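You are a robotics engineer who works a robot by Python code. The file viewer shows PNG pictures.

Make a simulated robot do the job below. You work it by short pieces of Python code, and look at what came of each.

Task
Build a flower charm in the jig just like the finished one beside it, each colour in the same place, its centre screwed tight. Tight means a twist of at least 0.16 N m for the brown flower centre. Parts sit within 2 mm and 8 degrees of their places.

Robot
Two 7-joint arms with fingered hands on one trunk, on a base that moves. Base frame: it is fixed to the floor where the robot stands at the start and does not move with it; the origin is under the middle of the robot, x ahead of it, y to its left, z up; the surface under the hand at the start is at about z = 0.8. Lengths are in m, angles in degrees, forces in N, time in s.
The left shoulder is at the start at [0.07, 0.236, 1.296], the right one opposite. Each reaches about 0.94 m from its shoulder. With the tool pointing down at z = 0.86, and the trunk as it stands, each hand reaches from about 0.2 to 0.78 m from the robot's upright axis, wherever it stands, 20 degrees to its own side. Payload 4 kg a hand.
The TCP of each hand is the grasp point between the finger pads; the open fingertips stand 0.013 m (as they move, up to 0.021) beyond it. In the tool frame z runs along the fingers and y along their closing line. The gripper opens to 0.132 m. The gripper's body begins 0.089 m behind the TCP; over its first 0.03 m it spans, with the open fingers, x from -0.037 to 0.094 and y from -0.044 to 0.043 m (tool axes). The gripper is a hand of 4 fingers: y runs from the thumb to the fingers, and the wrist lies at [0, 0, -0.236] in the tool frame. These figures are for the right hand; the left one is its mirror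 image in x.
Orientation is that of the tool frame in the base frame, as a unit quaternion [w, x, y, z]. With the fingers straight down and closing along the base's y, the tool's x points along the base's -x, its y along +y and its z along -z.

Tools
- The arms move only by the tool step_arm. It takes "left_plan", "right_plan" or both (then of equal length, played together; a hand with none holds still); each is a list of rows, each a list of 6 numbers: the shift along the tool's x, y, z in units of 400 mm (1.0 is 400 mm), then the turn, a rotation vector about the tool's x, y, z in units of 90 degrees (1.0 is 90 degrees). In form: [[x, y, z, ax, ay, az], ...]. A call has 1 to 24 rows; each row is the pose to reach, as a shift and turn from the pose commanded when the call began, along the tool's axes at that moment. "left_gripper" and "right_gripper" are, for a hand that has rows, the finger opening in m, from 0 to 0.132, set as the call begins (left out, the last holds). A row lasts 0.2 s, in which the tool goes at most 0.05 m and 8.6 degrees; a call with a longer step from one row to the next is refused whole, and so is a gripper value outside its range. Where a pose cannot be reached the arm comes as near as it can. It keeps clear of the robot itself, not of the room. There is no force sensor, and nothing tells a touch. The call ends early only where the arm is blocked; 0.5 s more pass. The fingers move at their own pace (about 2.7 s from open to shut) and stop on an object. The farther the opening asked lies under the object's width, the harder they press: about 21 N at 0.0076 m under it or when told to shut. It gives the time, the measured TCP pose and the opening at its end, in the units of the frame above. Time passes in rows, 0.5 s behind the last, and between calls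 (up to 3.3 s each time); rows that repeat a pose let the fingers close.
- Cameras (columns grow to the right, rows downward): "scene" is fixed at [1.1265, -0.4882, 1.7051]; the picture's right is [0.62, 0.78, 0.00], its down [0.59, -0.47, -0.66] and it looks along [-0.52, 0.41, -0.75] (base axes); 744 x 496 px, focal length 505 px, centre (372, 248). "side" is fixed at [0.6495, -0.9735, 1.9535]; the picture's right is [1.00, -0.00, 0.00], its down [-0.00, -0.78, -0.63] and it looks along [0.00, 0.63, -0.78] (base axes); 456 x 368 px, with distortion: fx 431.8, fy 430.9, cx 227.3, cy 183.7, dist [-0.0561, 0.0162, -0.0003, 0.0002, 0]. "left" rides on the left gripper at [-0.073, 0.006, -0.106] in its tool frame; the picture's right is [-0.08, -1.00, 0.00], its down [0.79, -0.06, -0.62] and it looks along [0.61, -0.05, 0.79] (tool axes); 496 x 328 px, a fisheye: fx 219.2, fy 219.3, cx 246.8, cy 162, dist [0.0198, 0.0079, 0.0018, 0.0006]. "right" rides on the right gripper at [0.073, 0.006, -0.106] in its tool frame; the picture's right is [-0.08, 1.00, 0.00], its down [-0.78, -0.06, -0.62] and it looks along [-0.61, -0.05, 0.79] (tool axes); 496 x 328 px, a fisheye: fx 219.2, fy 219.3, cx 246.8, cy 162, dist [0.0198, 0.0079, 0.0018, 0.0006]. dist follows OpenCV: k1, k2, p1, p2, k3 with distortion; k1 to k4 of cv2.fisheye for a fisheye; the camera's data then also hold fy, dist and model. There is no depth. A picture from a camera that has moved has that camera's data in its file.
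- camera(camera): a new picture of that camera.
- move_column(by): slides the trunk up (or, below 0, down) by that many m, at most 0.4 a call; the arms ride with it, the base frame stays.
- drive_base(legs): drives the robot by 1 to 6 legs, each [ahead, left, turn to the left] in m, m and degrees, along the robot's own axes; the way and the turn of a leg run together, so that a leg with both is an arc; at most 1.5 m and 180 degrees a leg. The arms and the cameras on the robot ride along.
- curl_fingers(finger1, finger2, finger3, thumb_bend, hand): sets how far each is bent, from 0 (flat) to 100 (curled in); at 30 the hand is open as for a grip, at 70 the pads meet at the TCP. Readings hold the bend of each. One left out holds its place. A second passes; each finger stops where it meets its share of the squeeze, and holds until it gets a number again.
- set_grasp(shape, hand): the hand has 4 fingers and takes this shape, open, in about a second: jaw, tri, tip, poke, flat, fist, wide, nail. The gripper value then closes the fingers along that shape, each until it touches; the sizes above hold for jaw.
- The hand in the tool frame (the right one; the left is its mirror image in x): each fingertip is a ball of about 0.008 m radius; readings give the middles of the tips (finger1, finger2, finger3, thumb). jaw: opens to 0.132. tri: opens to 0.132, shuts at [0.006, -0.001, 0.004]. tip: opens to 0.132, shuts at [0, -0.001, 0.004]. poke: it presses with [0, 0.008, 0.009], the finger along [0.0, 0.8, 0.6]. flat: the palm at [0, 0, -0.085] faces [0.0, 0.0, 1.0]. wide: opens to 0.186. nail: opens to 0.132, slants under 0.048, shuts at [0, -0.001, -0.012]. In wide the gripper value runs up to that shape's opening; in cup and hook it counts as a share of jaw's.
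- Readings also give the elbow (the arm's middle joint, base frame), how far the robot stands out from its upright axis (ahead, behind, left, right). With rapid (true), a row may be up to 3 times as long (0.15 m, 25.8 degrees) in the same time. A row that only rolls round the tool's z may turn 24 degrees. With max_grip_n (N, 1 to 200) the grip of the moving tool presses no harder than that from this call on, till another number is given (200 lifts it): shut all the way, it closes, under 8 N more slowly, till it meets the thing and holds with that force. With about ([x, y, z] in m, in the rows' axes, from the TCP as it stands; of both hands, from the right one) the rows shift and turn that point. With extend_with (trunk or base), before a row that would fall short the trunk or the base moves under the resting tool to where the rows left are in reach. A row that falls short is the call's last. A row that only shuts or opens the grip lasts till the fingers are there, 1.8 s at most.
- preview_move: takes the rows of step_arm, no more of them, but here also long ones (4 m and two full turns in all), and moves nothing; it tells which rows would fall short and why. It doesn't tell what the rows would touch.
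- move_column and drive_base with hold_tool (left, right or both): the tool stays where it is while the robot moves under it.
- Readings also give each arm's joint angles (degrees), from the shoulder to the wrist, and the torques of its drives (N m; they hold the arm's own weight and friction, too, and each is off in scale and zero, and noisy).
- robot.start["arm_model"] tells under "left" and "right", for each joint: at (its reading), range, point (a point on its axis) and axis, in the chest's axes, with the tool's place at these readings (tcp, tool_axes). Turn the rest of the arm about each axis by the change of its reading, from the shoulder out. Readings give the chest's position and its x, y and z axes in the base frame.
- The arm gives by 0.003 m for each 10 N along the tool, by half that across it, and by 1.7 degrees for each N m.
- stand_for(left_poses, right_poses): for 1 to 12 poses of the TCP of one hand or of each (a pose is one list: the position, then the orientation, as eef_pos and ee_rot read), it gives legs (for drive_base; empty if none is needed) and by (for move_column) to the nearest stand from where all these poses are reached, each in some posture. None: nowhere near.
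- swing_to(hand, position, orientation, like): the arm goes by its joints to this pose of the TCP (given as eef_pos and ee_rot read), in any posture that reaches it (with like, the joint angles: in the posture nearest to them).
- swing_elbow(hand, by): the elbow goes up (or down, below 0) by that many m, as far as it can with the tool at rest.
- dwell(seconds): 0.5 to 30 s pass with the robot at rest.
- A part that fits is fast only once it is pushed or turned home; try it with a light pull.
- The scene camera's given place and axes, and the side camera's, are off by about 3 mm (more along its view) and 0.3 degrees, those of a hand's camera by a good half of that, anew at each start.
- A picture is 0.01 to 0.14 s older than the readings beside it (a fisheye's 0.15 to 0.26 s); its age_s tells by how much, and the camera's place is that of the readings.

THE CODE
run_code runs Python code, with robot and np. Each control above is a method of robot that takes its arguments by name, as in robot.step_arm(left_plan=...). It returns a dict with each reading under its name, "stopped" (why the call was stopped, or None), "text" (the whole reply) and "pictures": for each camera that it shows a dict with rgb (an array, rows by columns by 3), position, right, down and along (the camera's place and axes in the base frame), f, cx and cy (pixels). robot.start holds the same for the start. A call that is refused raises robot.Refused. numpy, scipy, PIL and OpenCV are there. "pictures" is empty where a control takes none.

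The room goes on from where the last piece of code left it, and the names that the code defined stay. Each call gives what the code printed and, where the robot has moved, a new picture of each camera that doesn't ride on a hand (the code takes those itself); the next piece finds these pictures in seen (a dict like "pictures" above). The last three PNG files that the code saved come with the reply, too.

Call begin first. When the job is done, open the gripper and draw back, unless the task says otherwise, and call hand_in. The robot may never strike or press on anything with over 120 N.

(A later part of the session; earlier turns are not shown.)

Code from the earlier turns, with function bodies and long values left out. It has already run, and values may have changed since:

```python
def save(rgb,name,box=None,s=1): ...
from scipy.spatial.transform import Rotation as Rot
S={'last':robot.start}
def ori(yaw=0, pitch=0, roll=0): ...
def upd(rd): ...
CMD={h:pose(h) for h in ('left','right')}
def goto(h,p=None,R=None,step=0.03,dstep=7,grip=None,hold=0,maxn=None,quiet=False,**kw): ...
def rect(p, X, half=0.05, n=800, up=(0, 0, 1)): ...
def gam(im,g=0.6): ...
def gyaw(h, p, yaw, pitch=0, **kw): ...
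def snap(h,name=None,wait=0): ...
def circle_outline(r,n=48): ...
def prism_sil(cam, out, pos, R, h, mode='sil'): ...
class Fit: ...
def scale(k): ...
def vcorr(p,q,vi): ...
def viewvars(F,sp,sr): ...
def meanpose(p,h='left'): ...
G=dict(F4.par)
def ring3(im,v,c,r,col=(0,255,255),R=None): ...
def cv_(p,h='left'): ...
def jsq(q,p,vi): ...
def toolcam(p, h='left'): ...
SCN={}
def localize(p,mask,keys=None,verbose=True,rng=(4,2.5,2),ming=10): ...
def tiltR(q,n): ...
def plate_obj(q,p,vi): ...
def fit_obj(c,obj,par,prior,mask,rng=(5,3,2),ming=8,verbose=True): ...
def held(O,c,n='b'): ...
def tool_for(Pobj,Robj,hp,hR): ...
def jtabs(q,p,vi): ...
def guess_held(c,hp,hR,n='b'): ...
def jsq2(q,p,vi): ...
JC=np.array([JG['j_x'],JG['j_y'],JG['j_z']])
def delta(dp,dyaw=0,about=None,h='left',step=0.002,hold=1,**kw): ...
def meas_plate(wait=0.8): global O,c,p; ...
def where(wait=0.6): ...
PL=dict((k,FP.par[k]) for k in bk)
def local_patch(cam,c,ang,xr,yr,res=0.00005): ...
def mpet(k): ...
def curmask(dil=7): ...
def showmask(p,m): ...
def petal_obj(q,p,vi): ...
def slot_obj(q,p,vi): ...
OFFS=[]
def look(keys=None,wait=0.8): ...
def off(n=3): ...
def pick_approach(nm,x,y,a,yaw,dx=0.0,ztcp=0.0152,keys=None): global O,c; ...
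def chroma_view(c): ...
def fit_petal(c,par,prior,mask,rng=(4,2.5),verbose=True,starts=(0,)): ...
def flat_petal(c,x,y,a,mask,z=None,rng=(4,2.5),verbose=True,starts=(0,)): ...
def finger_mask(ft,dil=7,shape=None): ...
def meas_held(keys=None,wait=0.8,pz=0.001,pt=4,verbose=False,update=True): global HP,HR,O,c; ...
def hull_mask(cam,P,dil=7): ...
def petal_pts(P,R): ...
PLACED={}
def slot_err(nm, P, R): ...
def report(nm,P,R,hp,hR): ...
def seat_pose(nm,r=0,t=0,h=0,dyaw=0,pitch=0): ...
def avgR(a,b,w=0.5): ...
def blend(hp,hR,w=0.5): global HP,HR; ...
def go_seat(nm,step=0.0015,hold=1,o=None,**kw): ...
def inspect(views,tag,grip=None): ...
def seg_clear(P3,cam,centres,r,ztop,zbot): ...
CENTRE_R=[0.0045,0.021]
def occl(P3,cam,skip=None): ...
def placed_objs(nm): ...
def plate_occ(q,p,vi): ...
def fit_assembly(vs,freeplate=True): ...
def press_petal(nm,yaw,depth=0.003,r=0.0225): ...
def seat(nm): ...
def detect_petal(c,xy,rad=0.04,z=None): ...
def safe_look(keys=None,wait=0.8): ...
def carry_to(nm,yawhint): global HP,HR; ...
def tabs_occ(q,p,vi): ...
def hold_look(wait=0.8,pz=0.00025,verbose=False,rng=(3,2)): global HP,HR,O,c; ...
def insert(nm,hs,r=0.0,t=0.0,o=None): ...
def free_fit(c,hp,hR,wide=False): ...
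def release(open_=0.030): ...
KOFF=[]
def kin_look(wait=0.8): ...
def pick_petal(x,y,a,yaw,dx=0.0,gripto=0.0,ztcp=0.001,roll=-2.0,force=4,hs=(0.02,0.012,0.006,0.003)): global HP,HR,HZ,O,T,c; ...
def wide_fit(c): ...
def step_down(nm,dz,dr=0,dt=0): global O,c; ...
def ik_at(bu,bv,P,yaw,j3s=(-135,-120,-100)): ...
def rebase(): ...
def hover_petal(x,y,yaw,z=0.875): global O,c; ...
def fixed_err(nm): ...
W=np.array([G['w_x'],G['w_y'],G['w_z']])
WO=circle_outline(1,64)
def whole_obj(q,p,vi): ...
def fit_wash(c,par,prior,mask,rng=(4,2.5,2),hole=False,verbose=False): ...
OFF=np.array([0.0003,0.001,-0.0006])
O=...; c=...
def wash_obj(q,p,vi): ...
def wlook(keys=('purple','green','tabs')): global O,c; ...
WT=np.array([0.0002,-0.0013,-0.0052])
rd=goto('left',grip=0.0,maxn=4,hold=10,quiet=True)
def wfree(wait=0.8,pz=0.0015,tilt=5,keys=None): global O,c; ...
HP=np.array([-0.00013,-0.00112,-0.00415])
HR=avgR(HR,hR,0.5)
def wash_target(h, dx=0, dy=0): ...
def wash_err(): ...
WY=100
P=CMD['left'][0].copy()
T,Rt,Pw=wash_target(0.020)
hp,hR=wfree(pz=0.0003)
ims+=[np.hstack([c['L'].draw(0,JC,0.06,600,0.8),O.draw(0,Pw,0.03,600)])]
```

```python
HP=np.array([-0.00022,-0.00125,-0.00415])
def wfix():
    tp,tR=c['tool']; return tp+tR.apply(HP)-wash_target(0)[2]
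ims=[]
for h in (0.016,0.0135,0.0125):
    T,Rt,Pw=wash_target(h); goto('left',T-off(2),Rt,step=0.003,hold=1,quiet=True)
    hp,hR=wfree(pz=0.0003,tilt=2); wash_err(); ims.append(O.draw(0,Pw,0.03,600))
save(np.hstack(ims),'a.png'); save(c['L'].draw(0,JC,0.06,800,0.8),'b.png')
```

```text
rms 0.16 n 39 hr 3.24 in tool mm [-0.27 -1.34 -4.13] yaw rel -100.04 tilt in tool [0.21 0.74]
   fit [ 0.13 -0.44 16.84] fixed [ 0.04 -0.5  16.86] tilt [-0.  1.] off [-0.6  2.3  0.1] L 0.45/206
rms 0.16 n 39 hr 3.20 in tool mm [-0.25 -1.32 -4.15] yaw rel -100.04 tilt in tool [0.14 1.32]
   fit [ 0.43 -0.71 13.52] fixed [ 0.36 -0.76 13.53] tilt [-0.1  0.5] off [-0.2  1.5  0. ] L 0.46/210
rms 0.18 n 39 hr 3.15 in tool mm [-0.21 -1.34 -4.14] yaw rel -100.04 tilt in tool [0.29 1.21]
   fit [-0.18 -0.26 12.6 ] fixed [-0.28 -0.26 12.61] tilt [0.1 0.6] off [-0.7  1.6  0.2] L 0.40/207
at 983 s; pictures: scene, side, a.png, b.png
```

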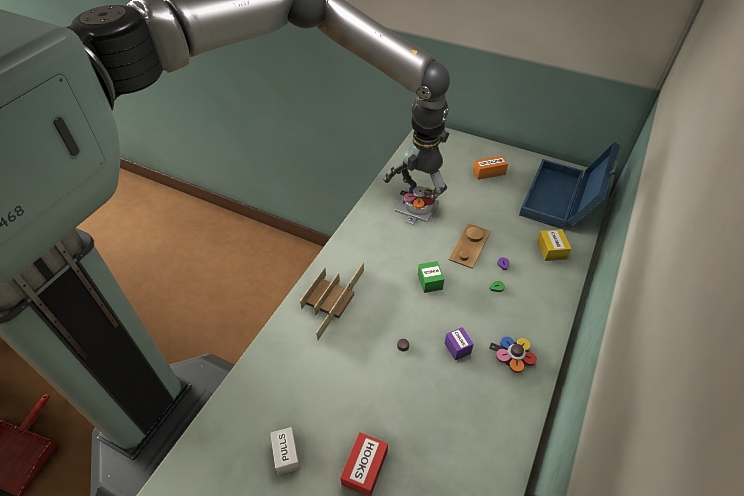

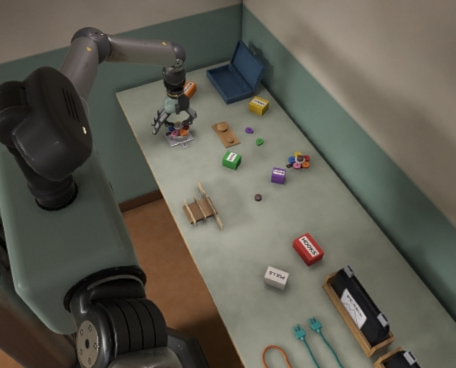

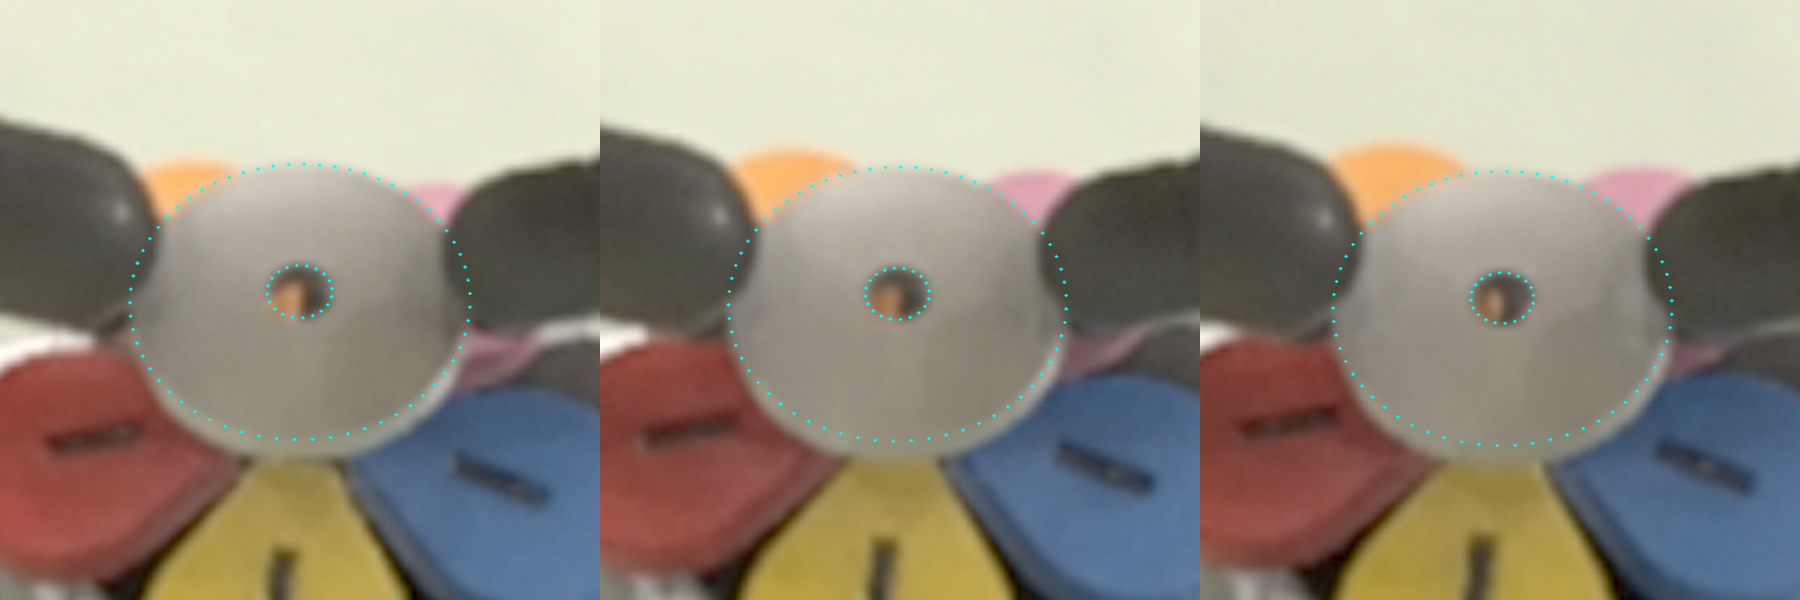

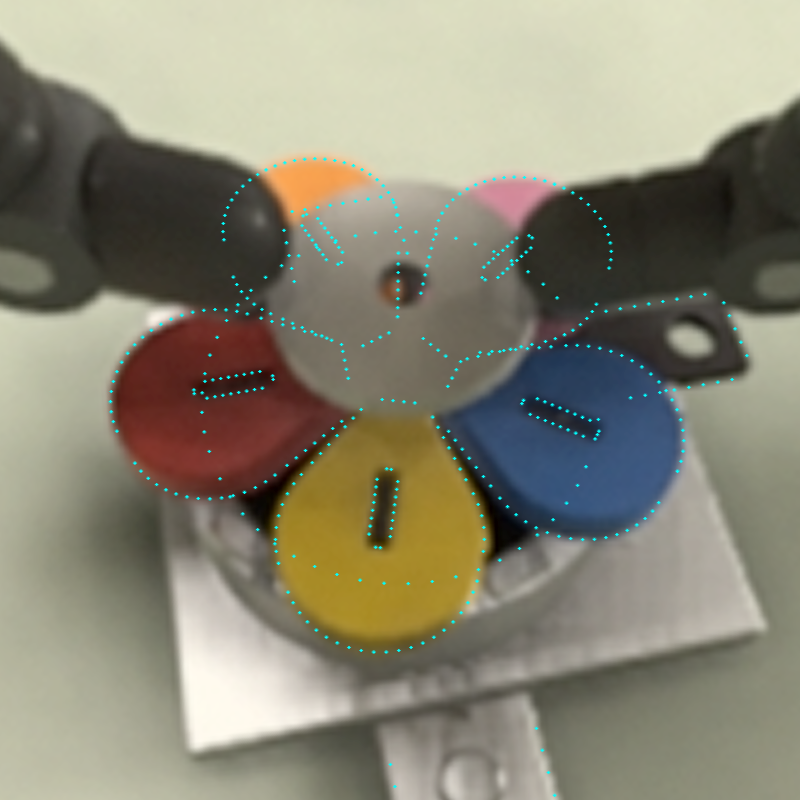

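```python
def wash_down(hs,o,dx=0,dy=0):
    global hp,hR
    ims=[]; t0=np.array(S['last']['left_joint torques']); ok=True
    for h in hs:
        T,Rt,Pw=wash_target(h,dx,dy); goto('left',T-o,Rt,step=0.001,hold=1,quiet=True)
        hp,hR=wfree(pz=0.0003,tilt=4); wash_err(); print('   h %.1f'%(h*1000),np.round(np.array(S['last']['left_joint torques'])-t0,1),S['last']['left_finger_gap']); ims.append(O.draw(0,Pw,0.024,450))
        if np.linalg.norm(hp-HP)>0.0009 or wfix()[2]-h>0.0014 or np.hypot(O.par['p_rx'],O.par['p_ry'])>4: print('blocked?'); ok=False; break
    save(np.hstack(ims),'a.png'); return ok
o=off(2); print(o)
ok=wash_down((0.0113,0.0103,0.0093,0.0083),o)
```

```text
[-0.0005  0.0015  0.0001]
rms 0.14 n 39 hr 3.18 in tool mm [-0.23 -1.37 -4.16] yaw rel -100.04 tilt in tool [0.14 1.45]
   fit [ 0.06 -0.4  11.65] fixed [-0.05 -0.43 11.65] tilt [-0.   0.4] off [-0.5  1.1  0.5] L 0.40/206
   h 11.3 [-0.2  0.2 -0.4  0.6  0.  -0.  -0.1] 0.025
rms 0.09 n 38 hr 3.20 in tool mm [-0.25 -1.27 -4.13] yaw rel -100.04 tilt in tool [0.11 2.15]
   fit [ 0.43 -0.1  10.22] fixed [ 0.42 -0.13 10.23] tilt [ 0.1 -0.3] off [-0.   1.4  0. ] L 0.42/207
   h 10.3 [ 0.   0.3 -0.3  0.4  0.  -0.  -0. ] 0.025
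rms 0.11 n 37 hr 3.19 in tool mm [-0.24 -1.28 -4.15] yaw rel -100.04 tilt in tool [0.01 2.34]
   fit [-0.14  0.45  9.31] fixed [-0.17  0.43  9.31] tilt [ 0.  -0.5] off [-0.6  2.   0.1] L 0.47/205
   h 9.3 [ 0.3  0.1 -0.6  0.4 -0.1 -0.  -0.1] 0.025
rms 0.11 n 38 hr 3.24 in tool mm [-0.29 -1.3  -4.15] yaw rel -100.04 tilt in tool [-0.26  2.34]
   fit [0.23 0.24 8.37] fixed [0.18 0.16 8.37] tilt [-0.2 -0.6] off [-0.3  1.7  0.2] L 0.40/208
   h 8.3 [ 0.2  0.4 -0.   0.2  0.  -0.  -0. ] 0.025
at 988 s; pictures: scene, side, a.png
```

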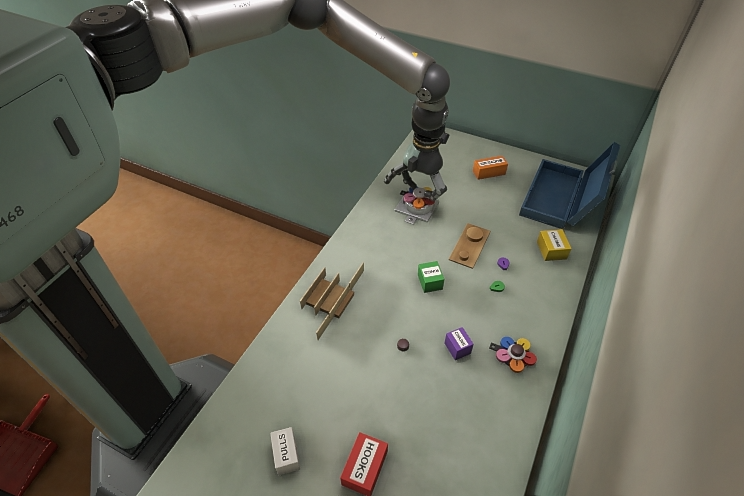

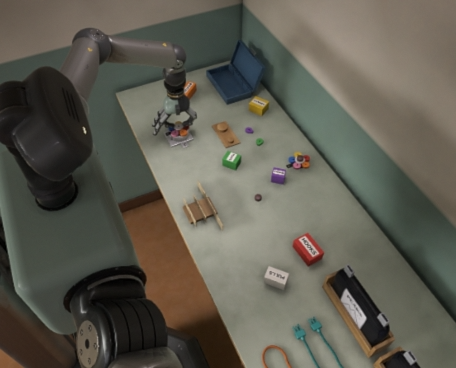

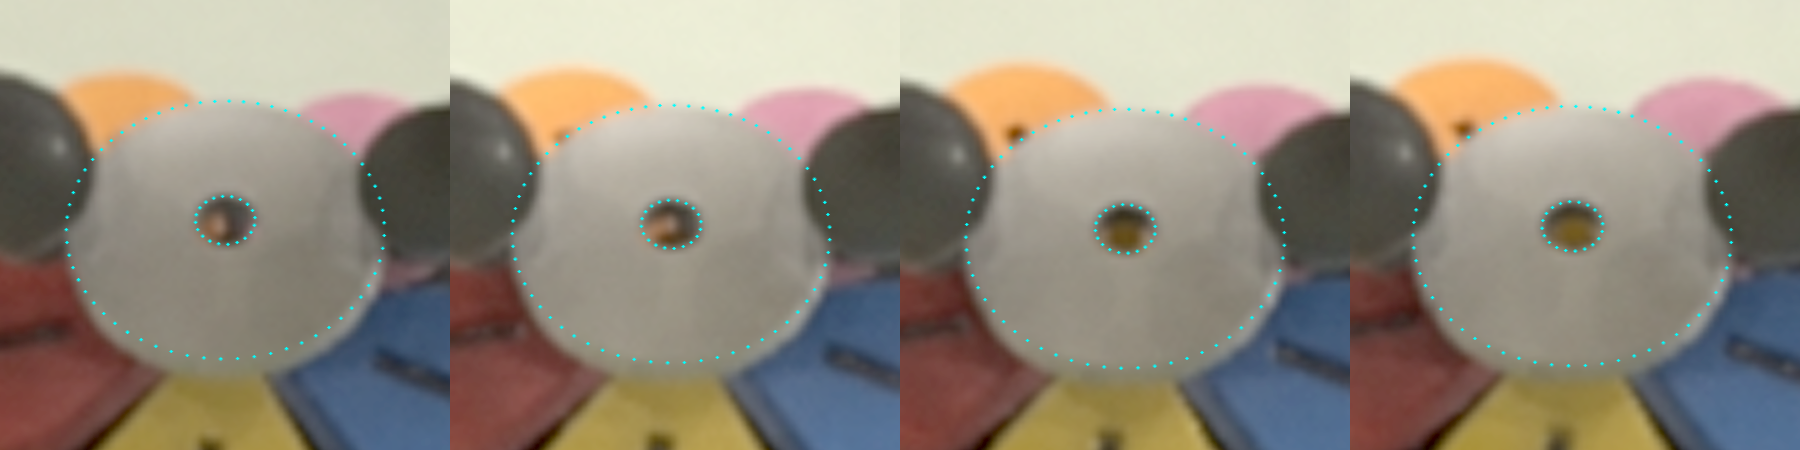

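```python
ok=wash_down((0.007,0.0055,0.004,0.0025),o)
if ok: ok=wash_down((0.0013,0.0004),o)
```

```text
rms 0.11 n 37 hr 3.22 in tool mm [-0.24 -1.21 -4.14] yaw rel -100.04 tilt in tool [-0.1  2.5]
   fit [ 0.29 -0.02  6.83] fixed [ 0.34 -0.04  6.84] tilt [-0.1 -0.7] off [-0.1  1.5 -0. ] L 0.41/209
   h 7.0 [-0.1  0.3  0.  -0.4  0.   0.  -0. ] 0.025
rms 0.14 n 38 hr 3.28 in tool mm [-0.21 -1.24 -4.15] yaw rel -100.04 tilt in tool [-0.48  1.89]
   fit [ 0.47 -0.17  5.34] fixed [ 0.49 -0.15  5.34] tilt [-0.6 -0.2] off [ 0.   1.4 -0. ] L 0.38/211
   h 5.5 [-0.3  0.9 -0.3  0.2  0.   0.   0. ] 0.025
rms 0.17 n 38 hr 3.31 in tool mm [-0.23 -1.33 -4.17] yaw rel -100.04 tilt in tool [-0.33  1.1 ]
   fit [-0.04  0.44  4.54] fixed [-0.12  0.42  4.52] tilt [-0.5  0.6] off [-0.6  2.   0.6] L 0.40/215
   h 4.0 [-0.5  0.3 -0.6  0.   0.   0.  -0. ] 0.025
rms 0.19 n 37 hr 3.35 in tool mm [-0.27 -1.31 -4.18] yaw rel -100.04 tilt in tool [-0.41  1.28]
   fit [0.12 0.29 2.99] fixed [0.07 0.22 2.97] tilt [-0.5  0.4] off [-0.4  1.8  0.6] L 0.35/209
   h 2.5 [-0.2  0.5  0.  -0.1 -0.   0.  -0. ] 0.025
rms 0.17 n 36 hr 3.34 in tool mm [-0.33 -1.33 -4.2 ] yaw rel -100.04 tilt in tool [-0.62  1.21]
   fit [0.28 0.26 2.1 ] fixed [0.21 0.13 2.06] tilt [-0.8  0.5] off [-0.2  1.7  0.9] L 0.34/210
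   h 1.3 [-0.2 -0.  -0.  -0.  -0.   0.   0. ] 0.025
rms 0.21 n 38 hr 3.39 in tool mm [-0.24 -1.28 -4.16] yaw rel -100.04 tilt in tool [-0.86  1.49]
   fit [0.01 0.32 0.53] fixed [-0.01  0.3   0.52] tilt [-1.   0.2] off [-0.5  1.8  0.2] L 0.35/216
   h 0.4 [ 0.1  0.3 -0.4  0.   0.  -0.   0. ] 0.025
at 997 s; pictures: scene, side, a.png
```

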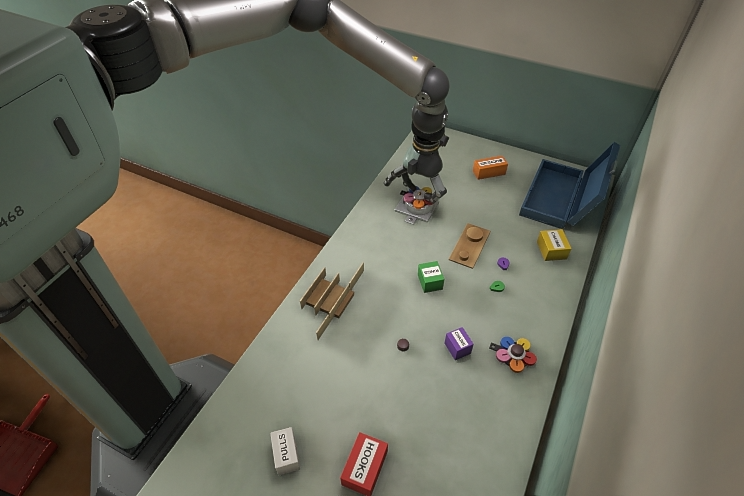

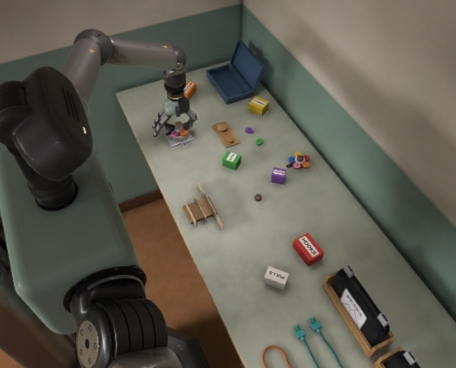

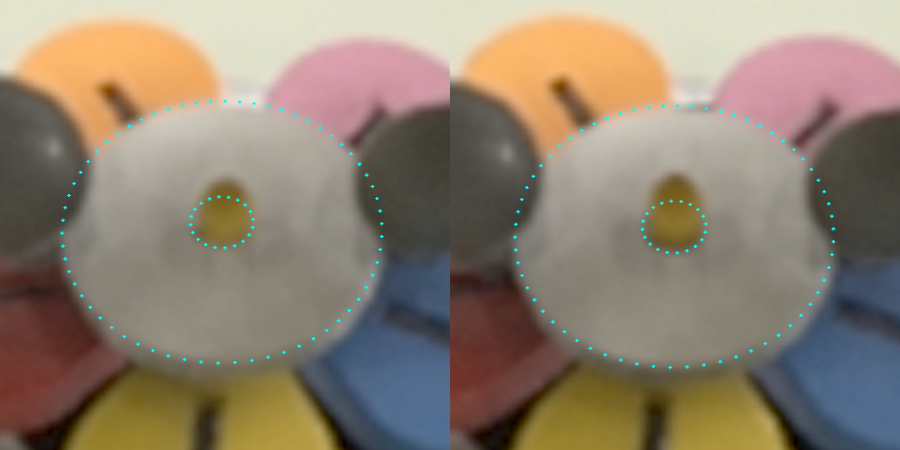

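```python
release(0.040); print(CENTRE_R)
CENTRE_R=[0.0185,0.0135]
vs=inspect([(100,0,0.875,0.0),(190,0,0.875,0.0),(280,0,0.875,0.0),(190,25,0.885,0.015)],'wash',grip=0.047)
A=fit_assembly(vs)
save(np.vstack([np.hstack([A.draw(i,JC,0.055,600,0.8) for i in r]) for r in ((0,1),(2,3))]),'a.png')
cams=[A.camf(A.par,i,A.views[i]) for i in range(4)]
SC=np.array([PL['b_x'],PL['b_y'],0.85])
save(np.hstack([gam(rect(cc,SC,0.02,450)['rgb']) for cc in cams]),'b.png')
```

```text
gap 0.0386
[0.0045, 0.021]
rms 0.23 plate [-0.08 -0.09 -0.05]
orange r,t,h [0.38 0.18 0.41] roll,pitch,yaw [0.1 2.  2.4]
pink r,t,h [ 0.07 -0.13  0.52] roll,pitch,yaw [-0.3  1.2  1.1]
yellow r,t,h [-0.2   0.59  0.58] roll,pitch,yaw [-0.2  0.6  0.4]
red r,t,h [0.11 0.04 0.34] roll,pitch,yaw [0.  1.1 0. ]
blue r,t,h [0.42 0.21 0.44] roll,pitch,yaw [-1.7 -0.2  0.1]
at 1018 s; pictures: scene, side, a.png, b.png
```

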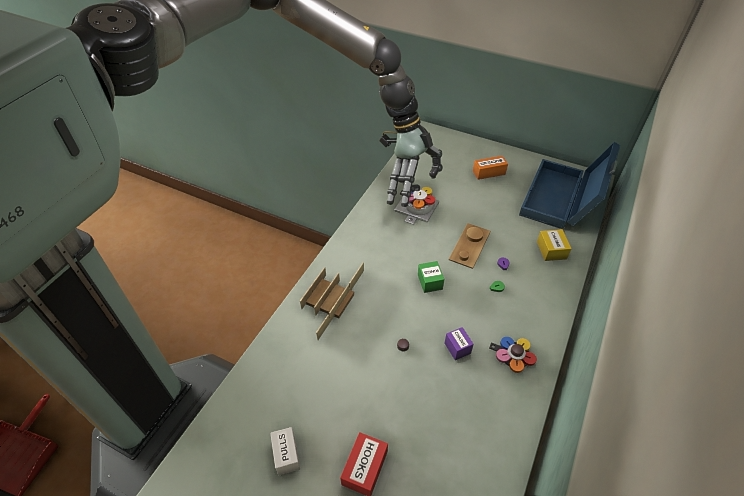

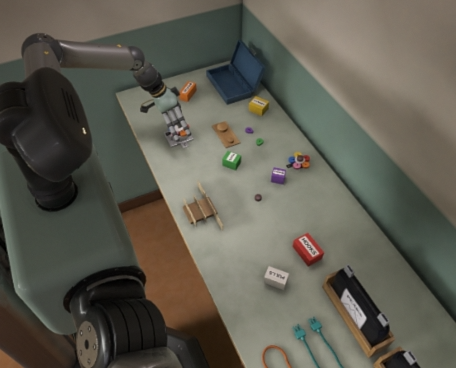

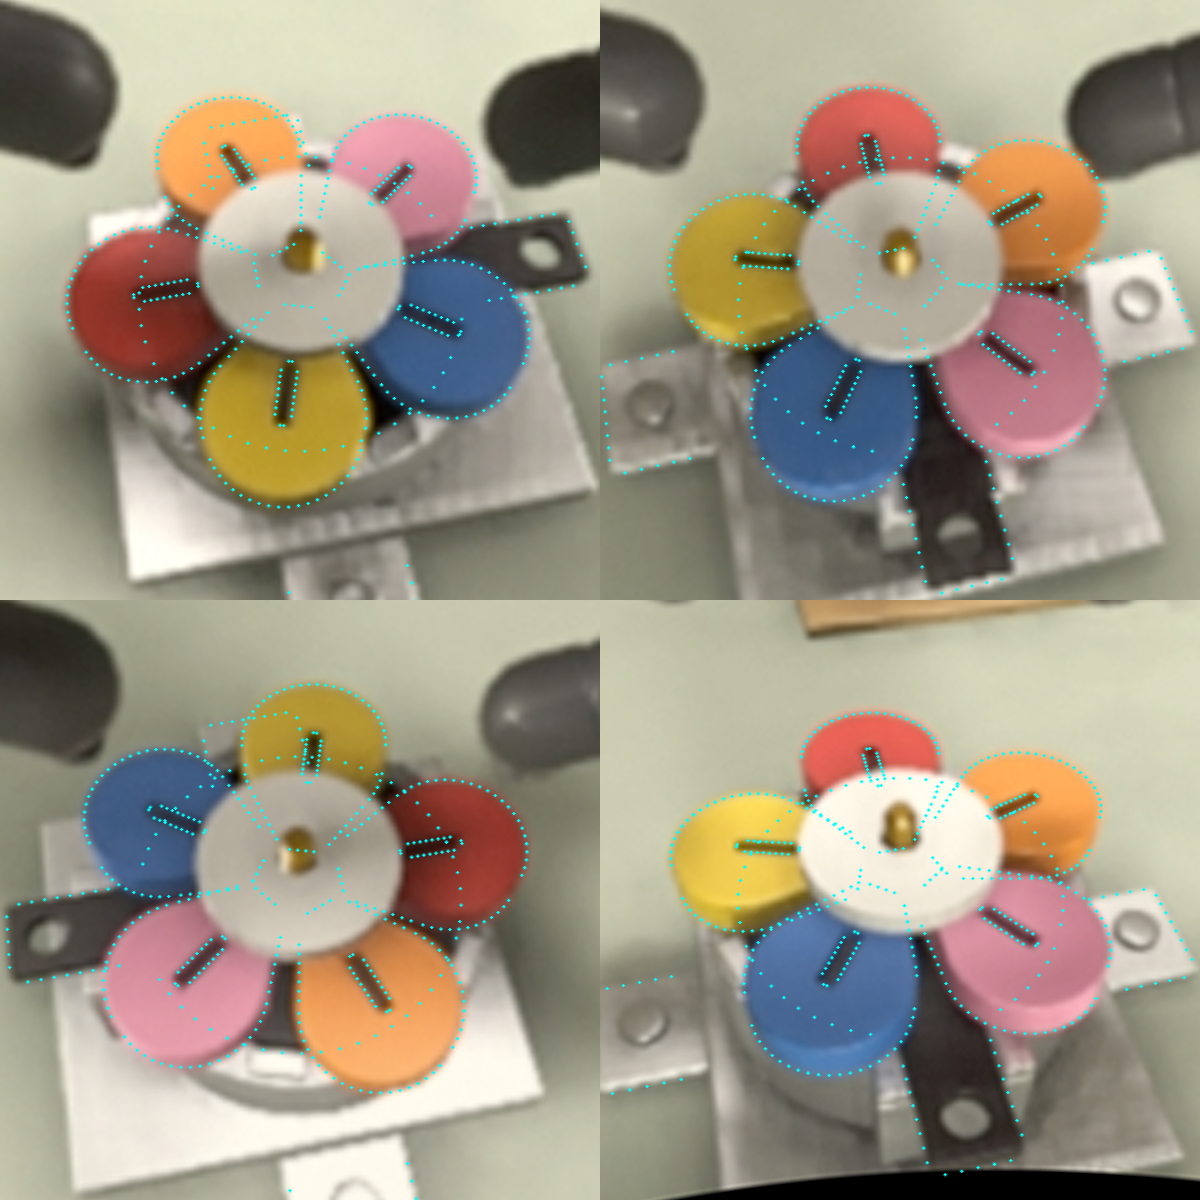

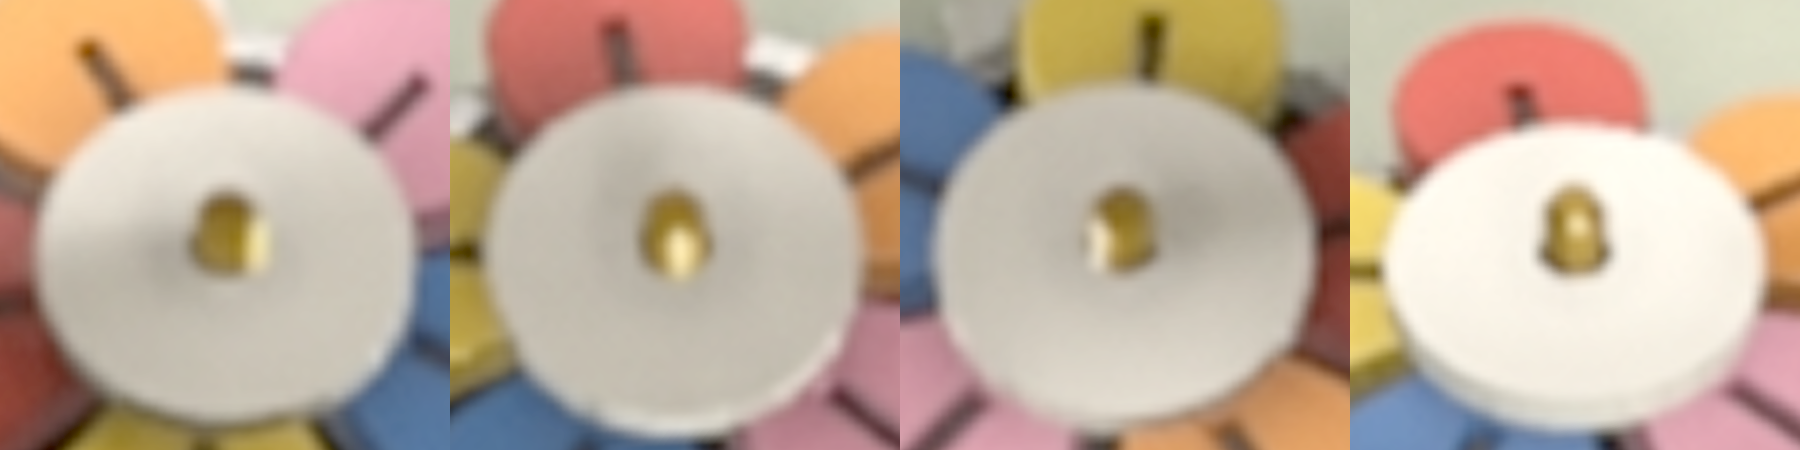

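```python
def wash_top(q,p,vi):
    return wash_obj({'p_'+k:q['W_'+k] for k in ('x','y','z','a','rx','ry')}|{'WR':q['WR']},p,vi)
B=Fit(dict(W_x=PL['b_x'],W_y=PL['b_y'],W_z=0.8465,W_a=0,W_rx=0,W_ry=0,WR=G['wR']),lambda k:1.0 if k[-2:] in('rx','ry','_a') else 0.001,{'w':wash_top},cams,lambda q,vi,p:p,dict(W_rx=2,W_ry=2))
for r_,fs in ((3,1),(2,0.4),(1.6,0.3)): B.measure(r_,vs[0]['m'],10,0.35); B.solve(['W_x','W_y','W_z','W_rx','W_ry','WR'],fs,6)
B.report(); print(PL, [np.round(P[2],4) for P,a in PLACED.values()])
WQ=dict(B.par); SCN['wash']=lambda q,p,vi: wash_top(WQ,p,vi)
ims=[]
for cc in cams:
    v=rect(cc,SC,0.009,450); im=gam(v['rgb']).copy()
    for z,r,col in ((WQ['W_z'],0.003,(0,255,255)),(0.850,0.003,(255,0,0)),(0.8525,0.0018,(0,0,255))): ring3(im,v,np.array([PL['b_x'],PL['b_y'],z]),r,col)
    ims.append(im)
save(np.hstack(ims),'a.png')
gyaw('left',(0.50,0.17,0.93),190,0,quiet=True)
CX=np.array([0.752,-0.113,G['zt']])
gyaw('left',(CX[0],CX[1],0.93),150,0,quiet=True,step=0.035)
gyaw('left',(CX[0],CX[1],0.875),150,0,step=0.02)
KOFF.clear(); c=kin_look(); save(gam(c['rgb']),'b.png',None,2); save(gam(rect(c,CX+[0,0,0.006],0.03,600)['rgb']),'c.png')
```

```text
rms 0.125 n 159 | W_x=472.84(0.06) W_y=180.49(0.07) W_z=846.64(0.12) W_rx=0.22(0.48) W_ry=-0.45(0.50) WR=17.10(0.05)
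{'b_x': np.float64(0.4729497817033735), 'b_y': np.float64(0.1804730757962975), 'b_z': np.float64(0.8337609993746268), 'b_a': np.float64(204.44678173313906), 'b_rx': 0, 'b_ry': 0} [np.float64(0.8423), np.float64(0.8424), np.float64(0.8425), np.float64(0.8422), np.float64(0.8423)]
err mm [ 0.1 -0.3 -0.3] deg 0.17 | left t 1023.2 p [ 0.7521 -0.1133  0.8747] yaw 149.9 z-axis [-0.0019  0.0005 -1.    ] gap 0.0481 J [89.5, 32.8, -113.6, 80.2, -66.3, 3.4, -7.4] elb [0.4955, -0.0558, 1.3017]
at 1024 s; pictures: scene, side, a.png, b.png, c.png
```

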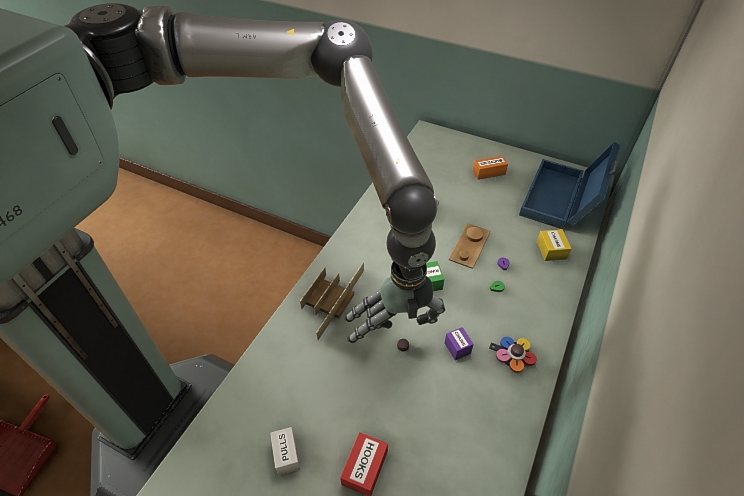

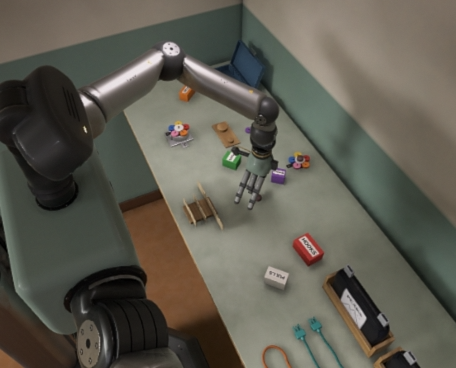

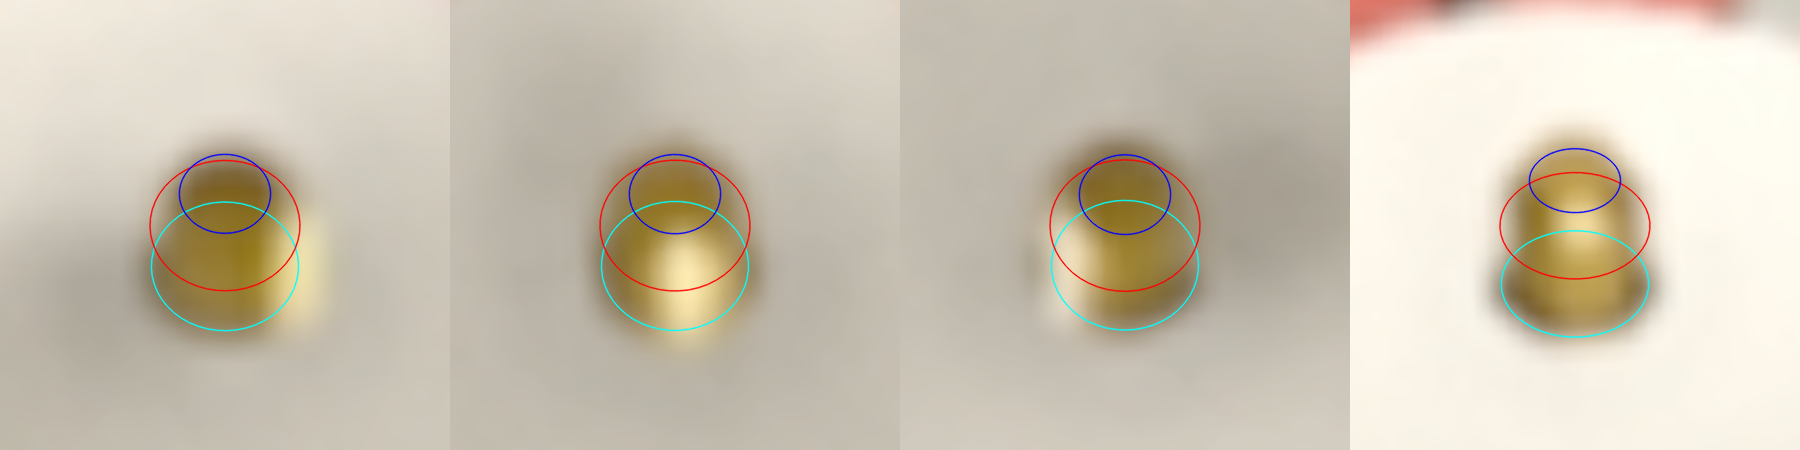

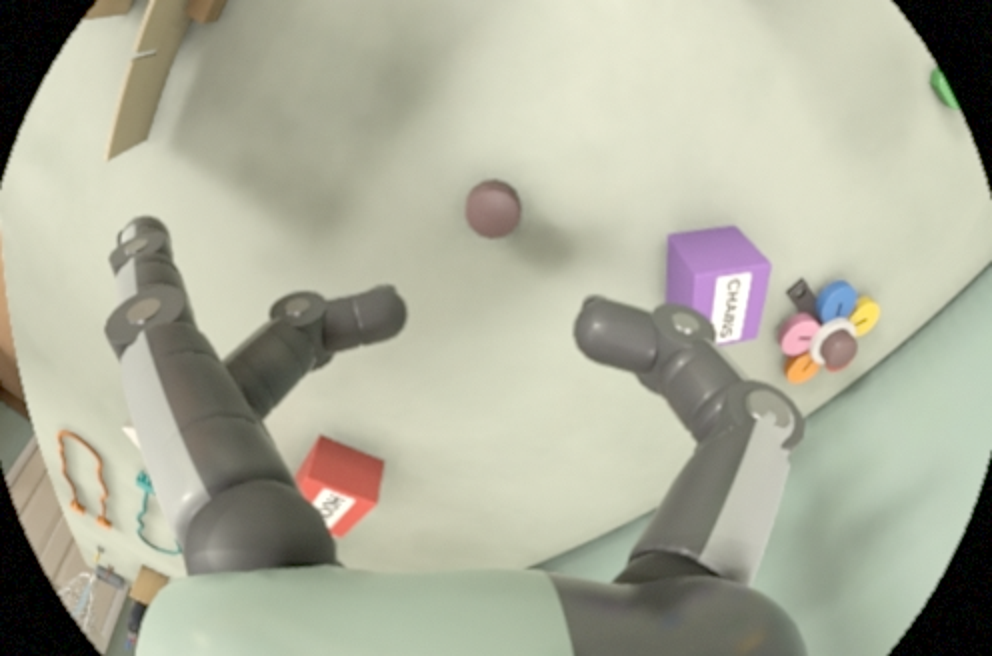

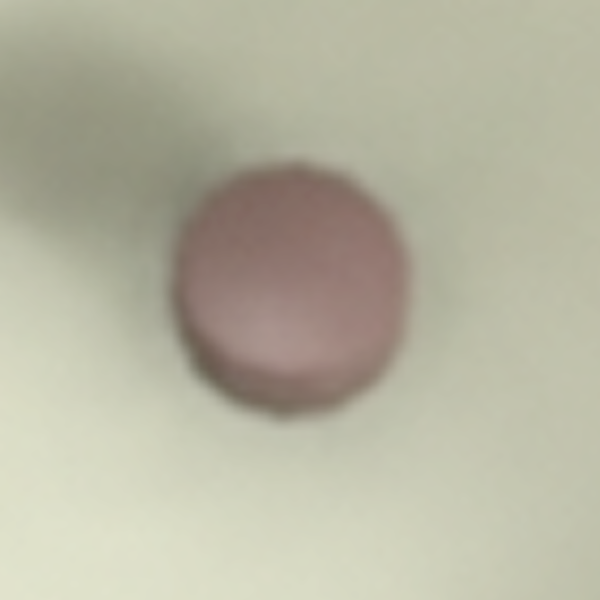

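```python
cvs=[c]
def cview(yaw,pit,z,of=0):
    x=ori(yaw).apply([1,0,0]); gyaw('left',np.array([CX[0],CX[1],z])+of*x,yaw,pit,quiet=True,step=0.015); cc=kin_look(1.0); cvs.append(cc); return cc
cview(150,0,0.835)
gyaw('left',(CX[0],CX[1],0.875),250,0,quiet=True)
cview(250,0,0.835)
cview(250,25,0.84,0.0)
cview(250,40,0.842,0.01)
save(np.hstack([gam(rect(cc,CX+[0,0,0.006],0.02,480)['rgb']) for cc in cvs[1:]]),'a.png'); save(gam(cvs[-1]['rgb']),'b.png',None,2)
```

```text
at 1037 s; pictures: scene, side, a.png, b.png
```

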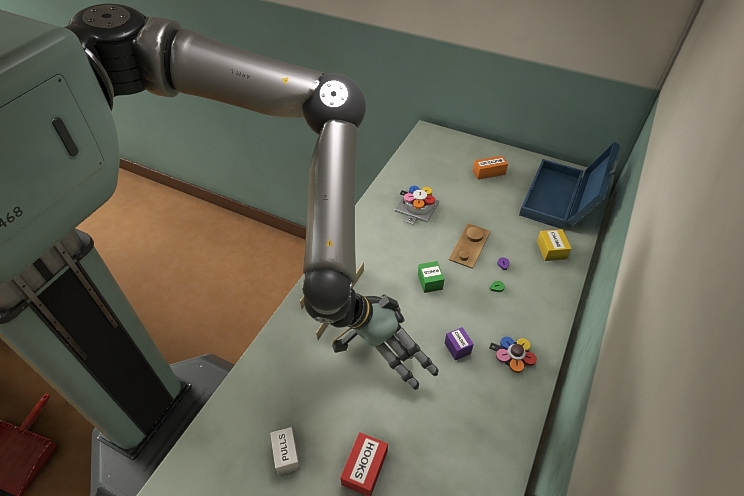

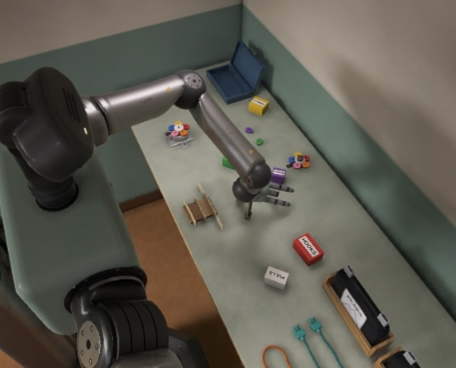

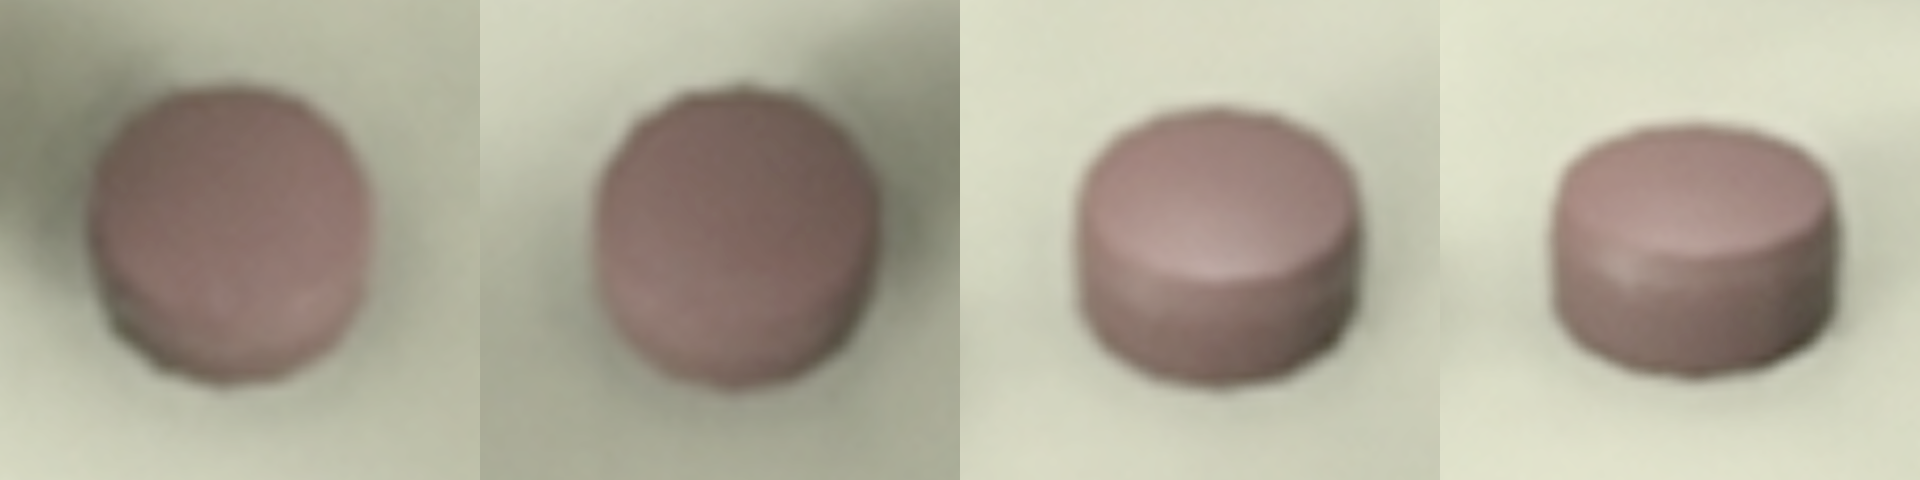

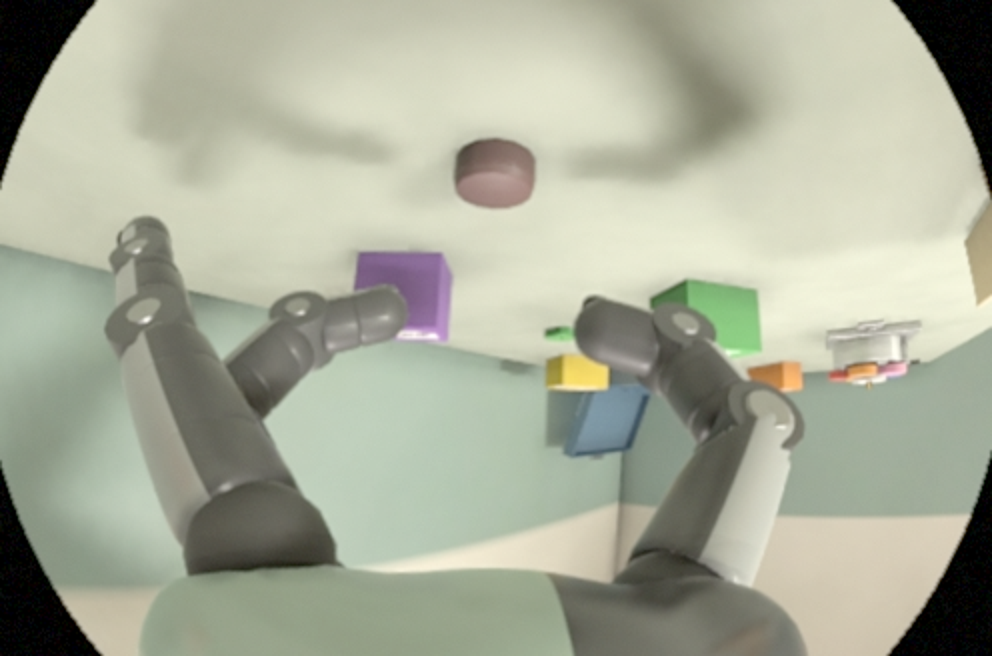

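```python
CO=circle_outline(1,48)
def cen_bot(q,p,vi,n='p'):
    P=np.array([q[n+'_x'],q[n+'_y'],q[n+'_z']]); R=tiltR(q,n)   # P: middle of the underside
    r=prism_sil(p['position'],(CO[0]*q['R0'],CO[1]),P,R,0,'top'); v=p['position']-r[0]; v/=np.linalg.norm(v,axis=1)[:,None]
    return r+((v*r[1]).sum(1)>0.03,)
def cen_top(q,p,vi,n='p',near=False):
    P=np.array([q[n+'_x'],q[n+'_y'],q[n+'_z']]); R=tiltR(q,n)
    r=prism_sil(p['position'],(CO[0]*q['R1'],CO[1]),P+R.apply([0,0,q['CH']]),R,0,'top'); v=p['position']-r[0]; v/=np.linalg.norm(v,axis=1)[:,None]
    d=(v*r[1]).sum(1); up=v@R.apply([0,0,1])
    return r+((d<-0.3)|((d>0.3)&(up<0.62)&near),)
sc2=lambda k:(scale(k) if k[0]=='v' else (1.0 if k[-2:] in('rx','ry','_a') else 0.001))
B=Fit(dict(p_x=CX[0],p_y=CX[1],p_z=G['zt'],p_a=0,p_rx=0,p_ry=0,R0=0.0118,R1=0.011,CH=0.0115),sc2,{'b':cen_bot,'t':lambda q,p,vi:cen_top(q,p,vi,near=True)},cvs,lambda q,vi,p:vcorr(p,q,vi),dict(p_z=0.0002))
vk=viewvars(B,0.0006,0.05)
for r_,fs in ((4,1.5),(3,1),(2,0.4),(1.6,0.3)): B.measure(r_,cvs[0]['mask'],6,0.35); B.solve(['p_x','p_y','p_z','R0','R1','CH']+vk,fs,6)
print(B.rms,B.n,{k:(round(B.par[k]*1000,2),round(B.sd[k]*1000,2)) for k in ['p_x','p_y','p_z','R0','R1','CH']})
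CQ={k:B.par[k] for k in ('R0','R1','CH')}; CX=np.array([B.par['p_x'],B.par['p_y'],G['zt']])
ims=[B.draw(i,CX+[0,0,0.006],0.018,480) for i in range(1,5)]
cc=B.camf(B.par,4,cvs[4]); v=rect(cc,CX+[0,0,0.006],0.016,900); im=gam(v['rgb']).copy()
for z in (0.004,0.008): ring3(im,v,CX+[0,0,z],CQ['R0'],(0,0,255))
save(np.hstack(ims),'a.png'); save(im,'b.png')
```

```text
0.13205816110565793 209 {'p_x': (np.float64(753.64), np.float64(0.3)), 'p_y': (np.float64(-112.76), np.float64(0.31)), 'p_z': (np.float64(801.57), np.float64(0.19)), 'R0': (np.float64(12.1), np.float64(0.08)), 'R1': (np.float64(11.14), np.float64(0.06)), 'CH': (np.float64(11.01), np.float64(0.13))}
at 1037 s; pictures: a.png, b.png
```

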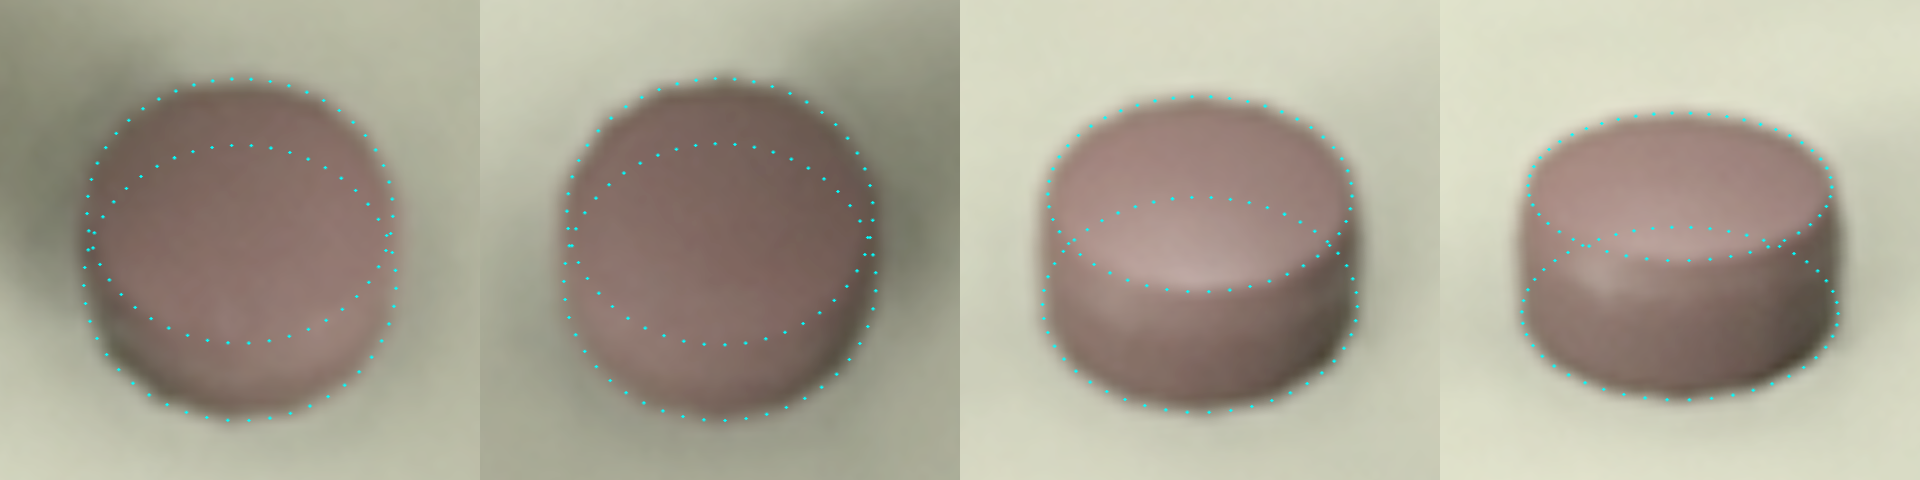

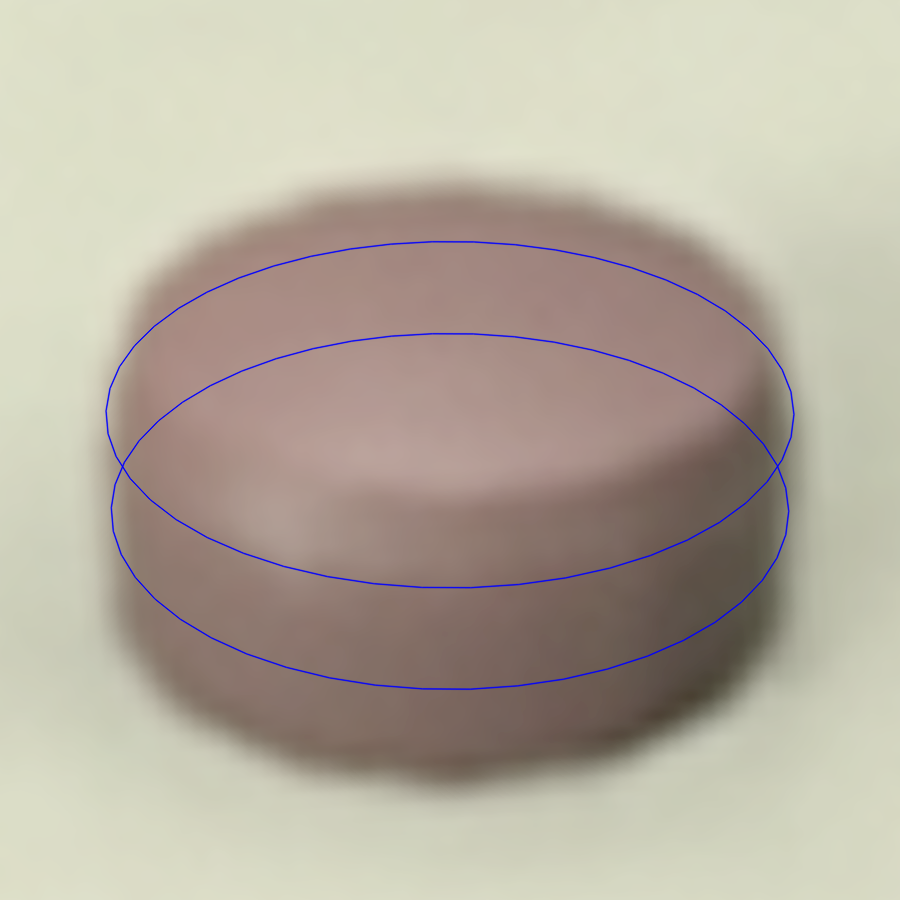

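```python
gyaw('left',(CX[0],CX[1],0.87),250,20,quiet=True,step=0.015); gyaw('left',(CX[0],CX[1],0.90),200,0,quiet=True,step=0.015)
ims=[]
for sh in ('tri','tip','jaw'):
    rd=upd(robot.set_grasp(shape=sh,hand='left'))
    for g in (0.024,0.034):
        goto('left',grip=g,hold=12 if g==0.024 else 4,quiet=True); rd=upd(robot.dwell(seconds=0.5)); print(sh,g,rd['left_finger_gap'],rd['left_fingertips'],rd['left_bend'])
        p=snap('left','%s%d'%(sh,g*1000)+'b')
        if g==0.024: ims.append(gam(p['rgb'])[60:300,40:440])
save(np.vstack(ims),'a.png',None,2.2)
```

```text
tri 0.024 0.0246 [[-0.0235, 0.0201, 0.0049], [0.0003, 0.0208, 0.0053], [0.0225, 0.1023, -0.0115], [-0.0004, -0.0219, 0.0044]] [63.0, 63.0, 1.0, 63.0]
tri 0.034 0.0334 [[-0.023, 0.0253, 0.0049], [-0.0004, 0.0247, 0.005], [0.0225, 0.1023, -0.0115], [-0.0007, -0.0255, 0.0038]] [60.0, 60.0, 1.0, 60.0]
tip 0.024 0.0242 [[-0.0227, 0.0996, -0.0102], [0.0008, 0.019, 0.0048], [0.0232, 0.1026, -0.0117], [0.0005, -0.0211, 0.0032]] [3.0, 63.0, 1.0, 63.0]
tip 0.034 0.0352 [[-0.0227, 0.0996, -0.0102], [-0.0003, 0.0253, 0.0053], [0.0232, 0.1026, -0.0117], [-0.0001, -0.0259, 0.0027]] [3.0, 60.0, 1.0, 60.0]
jaw 0.024 0.0249 [[-0.0231, 0.0207, 0.0052], [-0.0004, 0.0194, 0.0052], [0.0234, 0.0199, 0.005], [0.0001, -0.0205, 0.0025]] [63.0, 63.0, 63.0, 62.0]
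jaw 0.034 0.0344 [[-0.023, 0.0247, 0.0059], [0.0004, 0.0249, 0.005], [0.0234, 0.0247, 0.0054], [0.0003, -0.0266, 0.003]] [60.0, 60.0, 60.0, 60.0]
at 1065 s; pictures: scene, side, a.png
```

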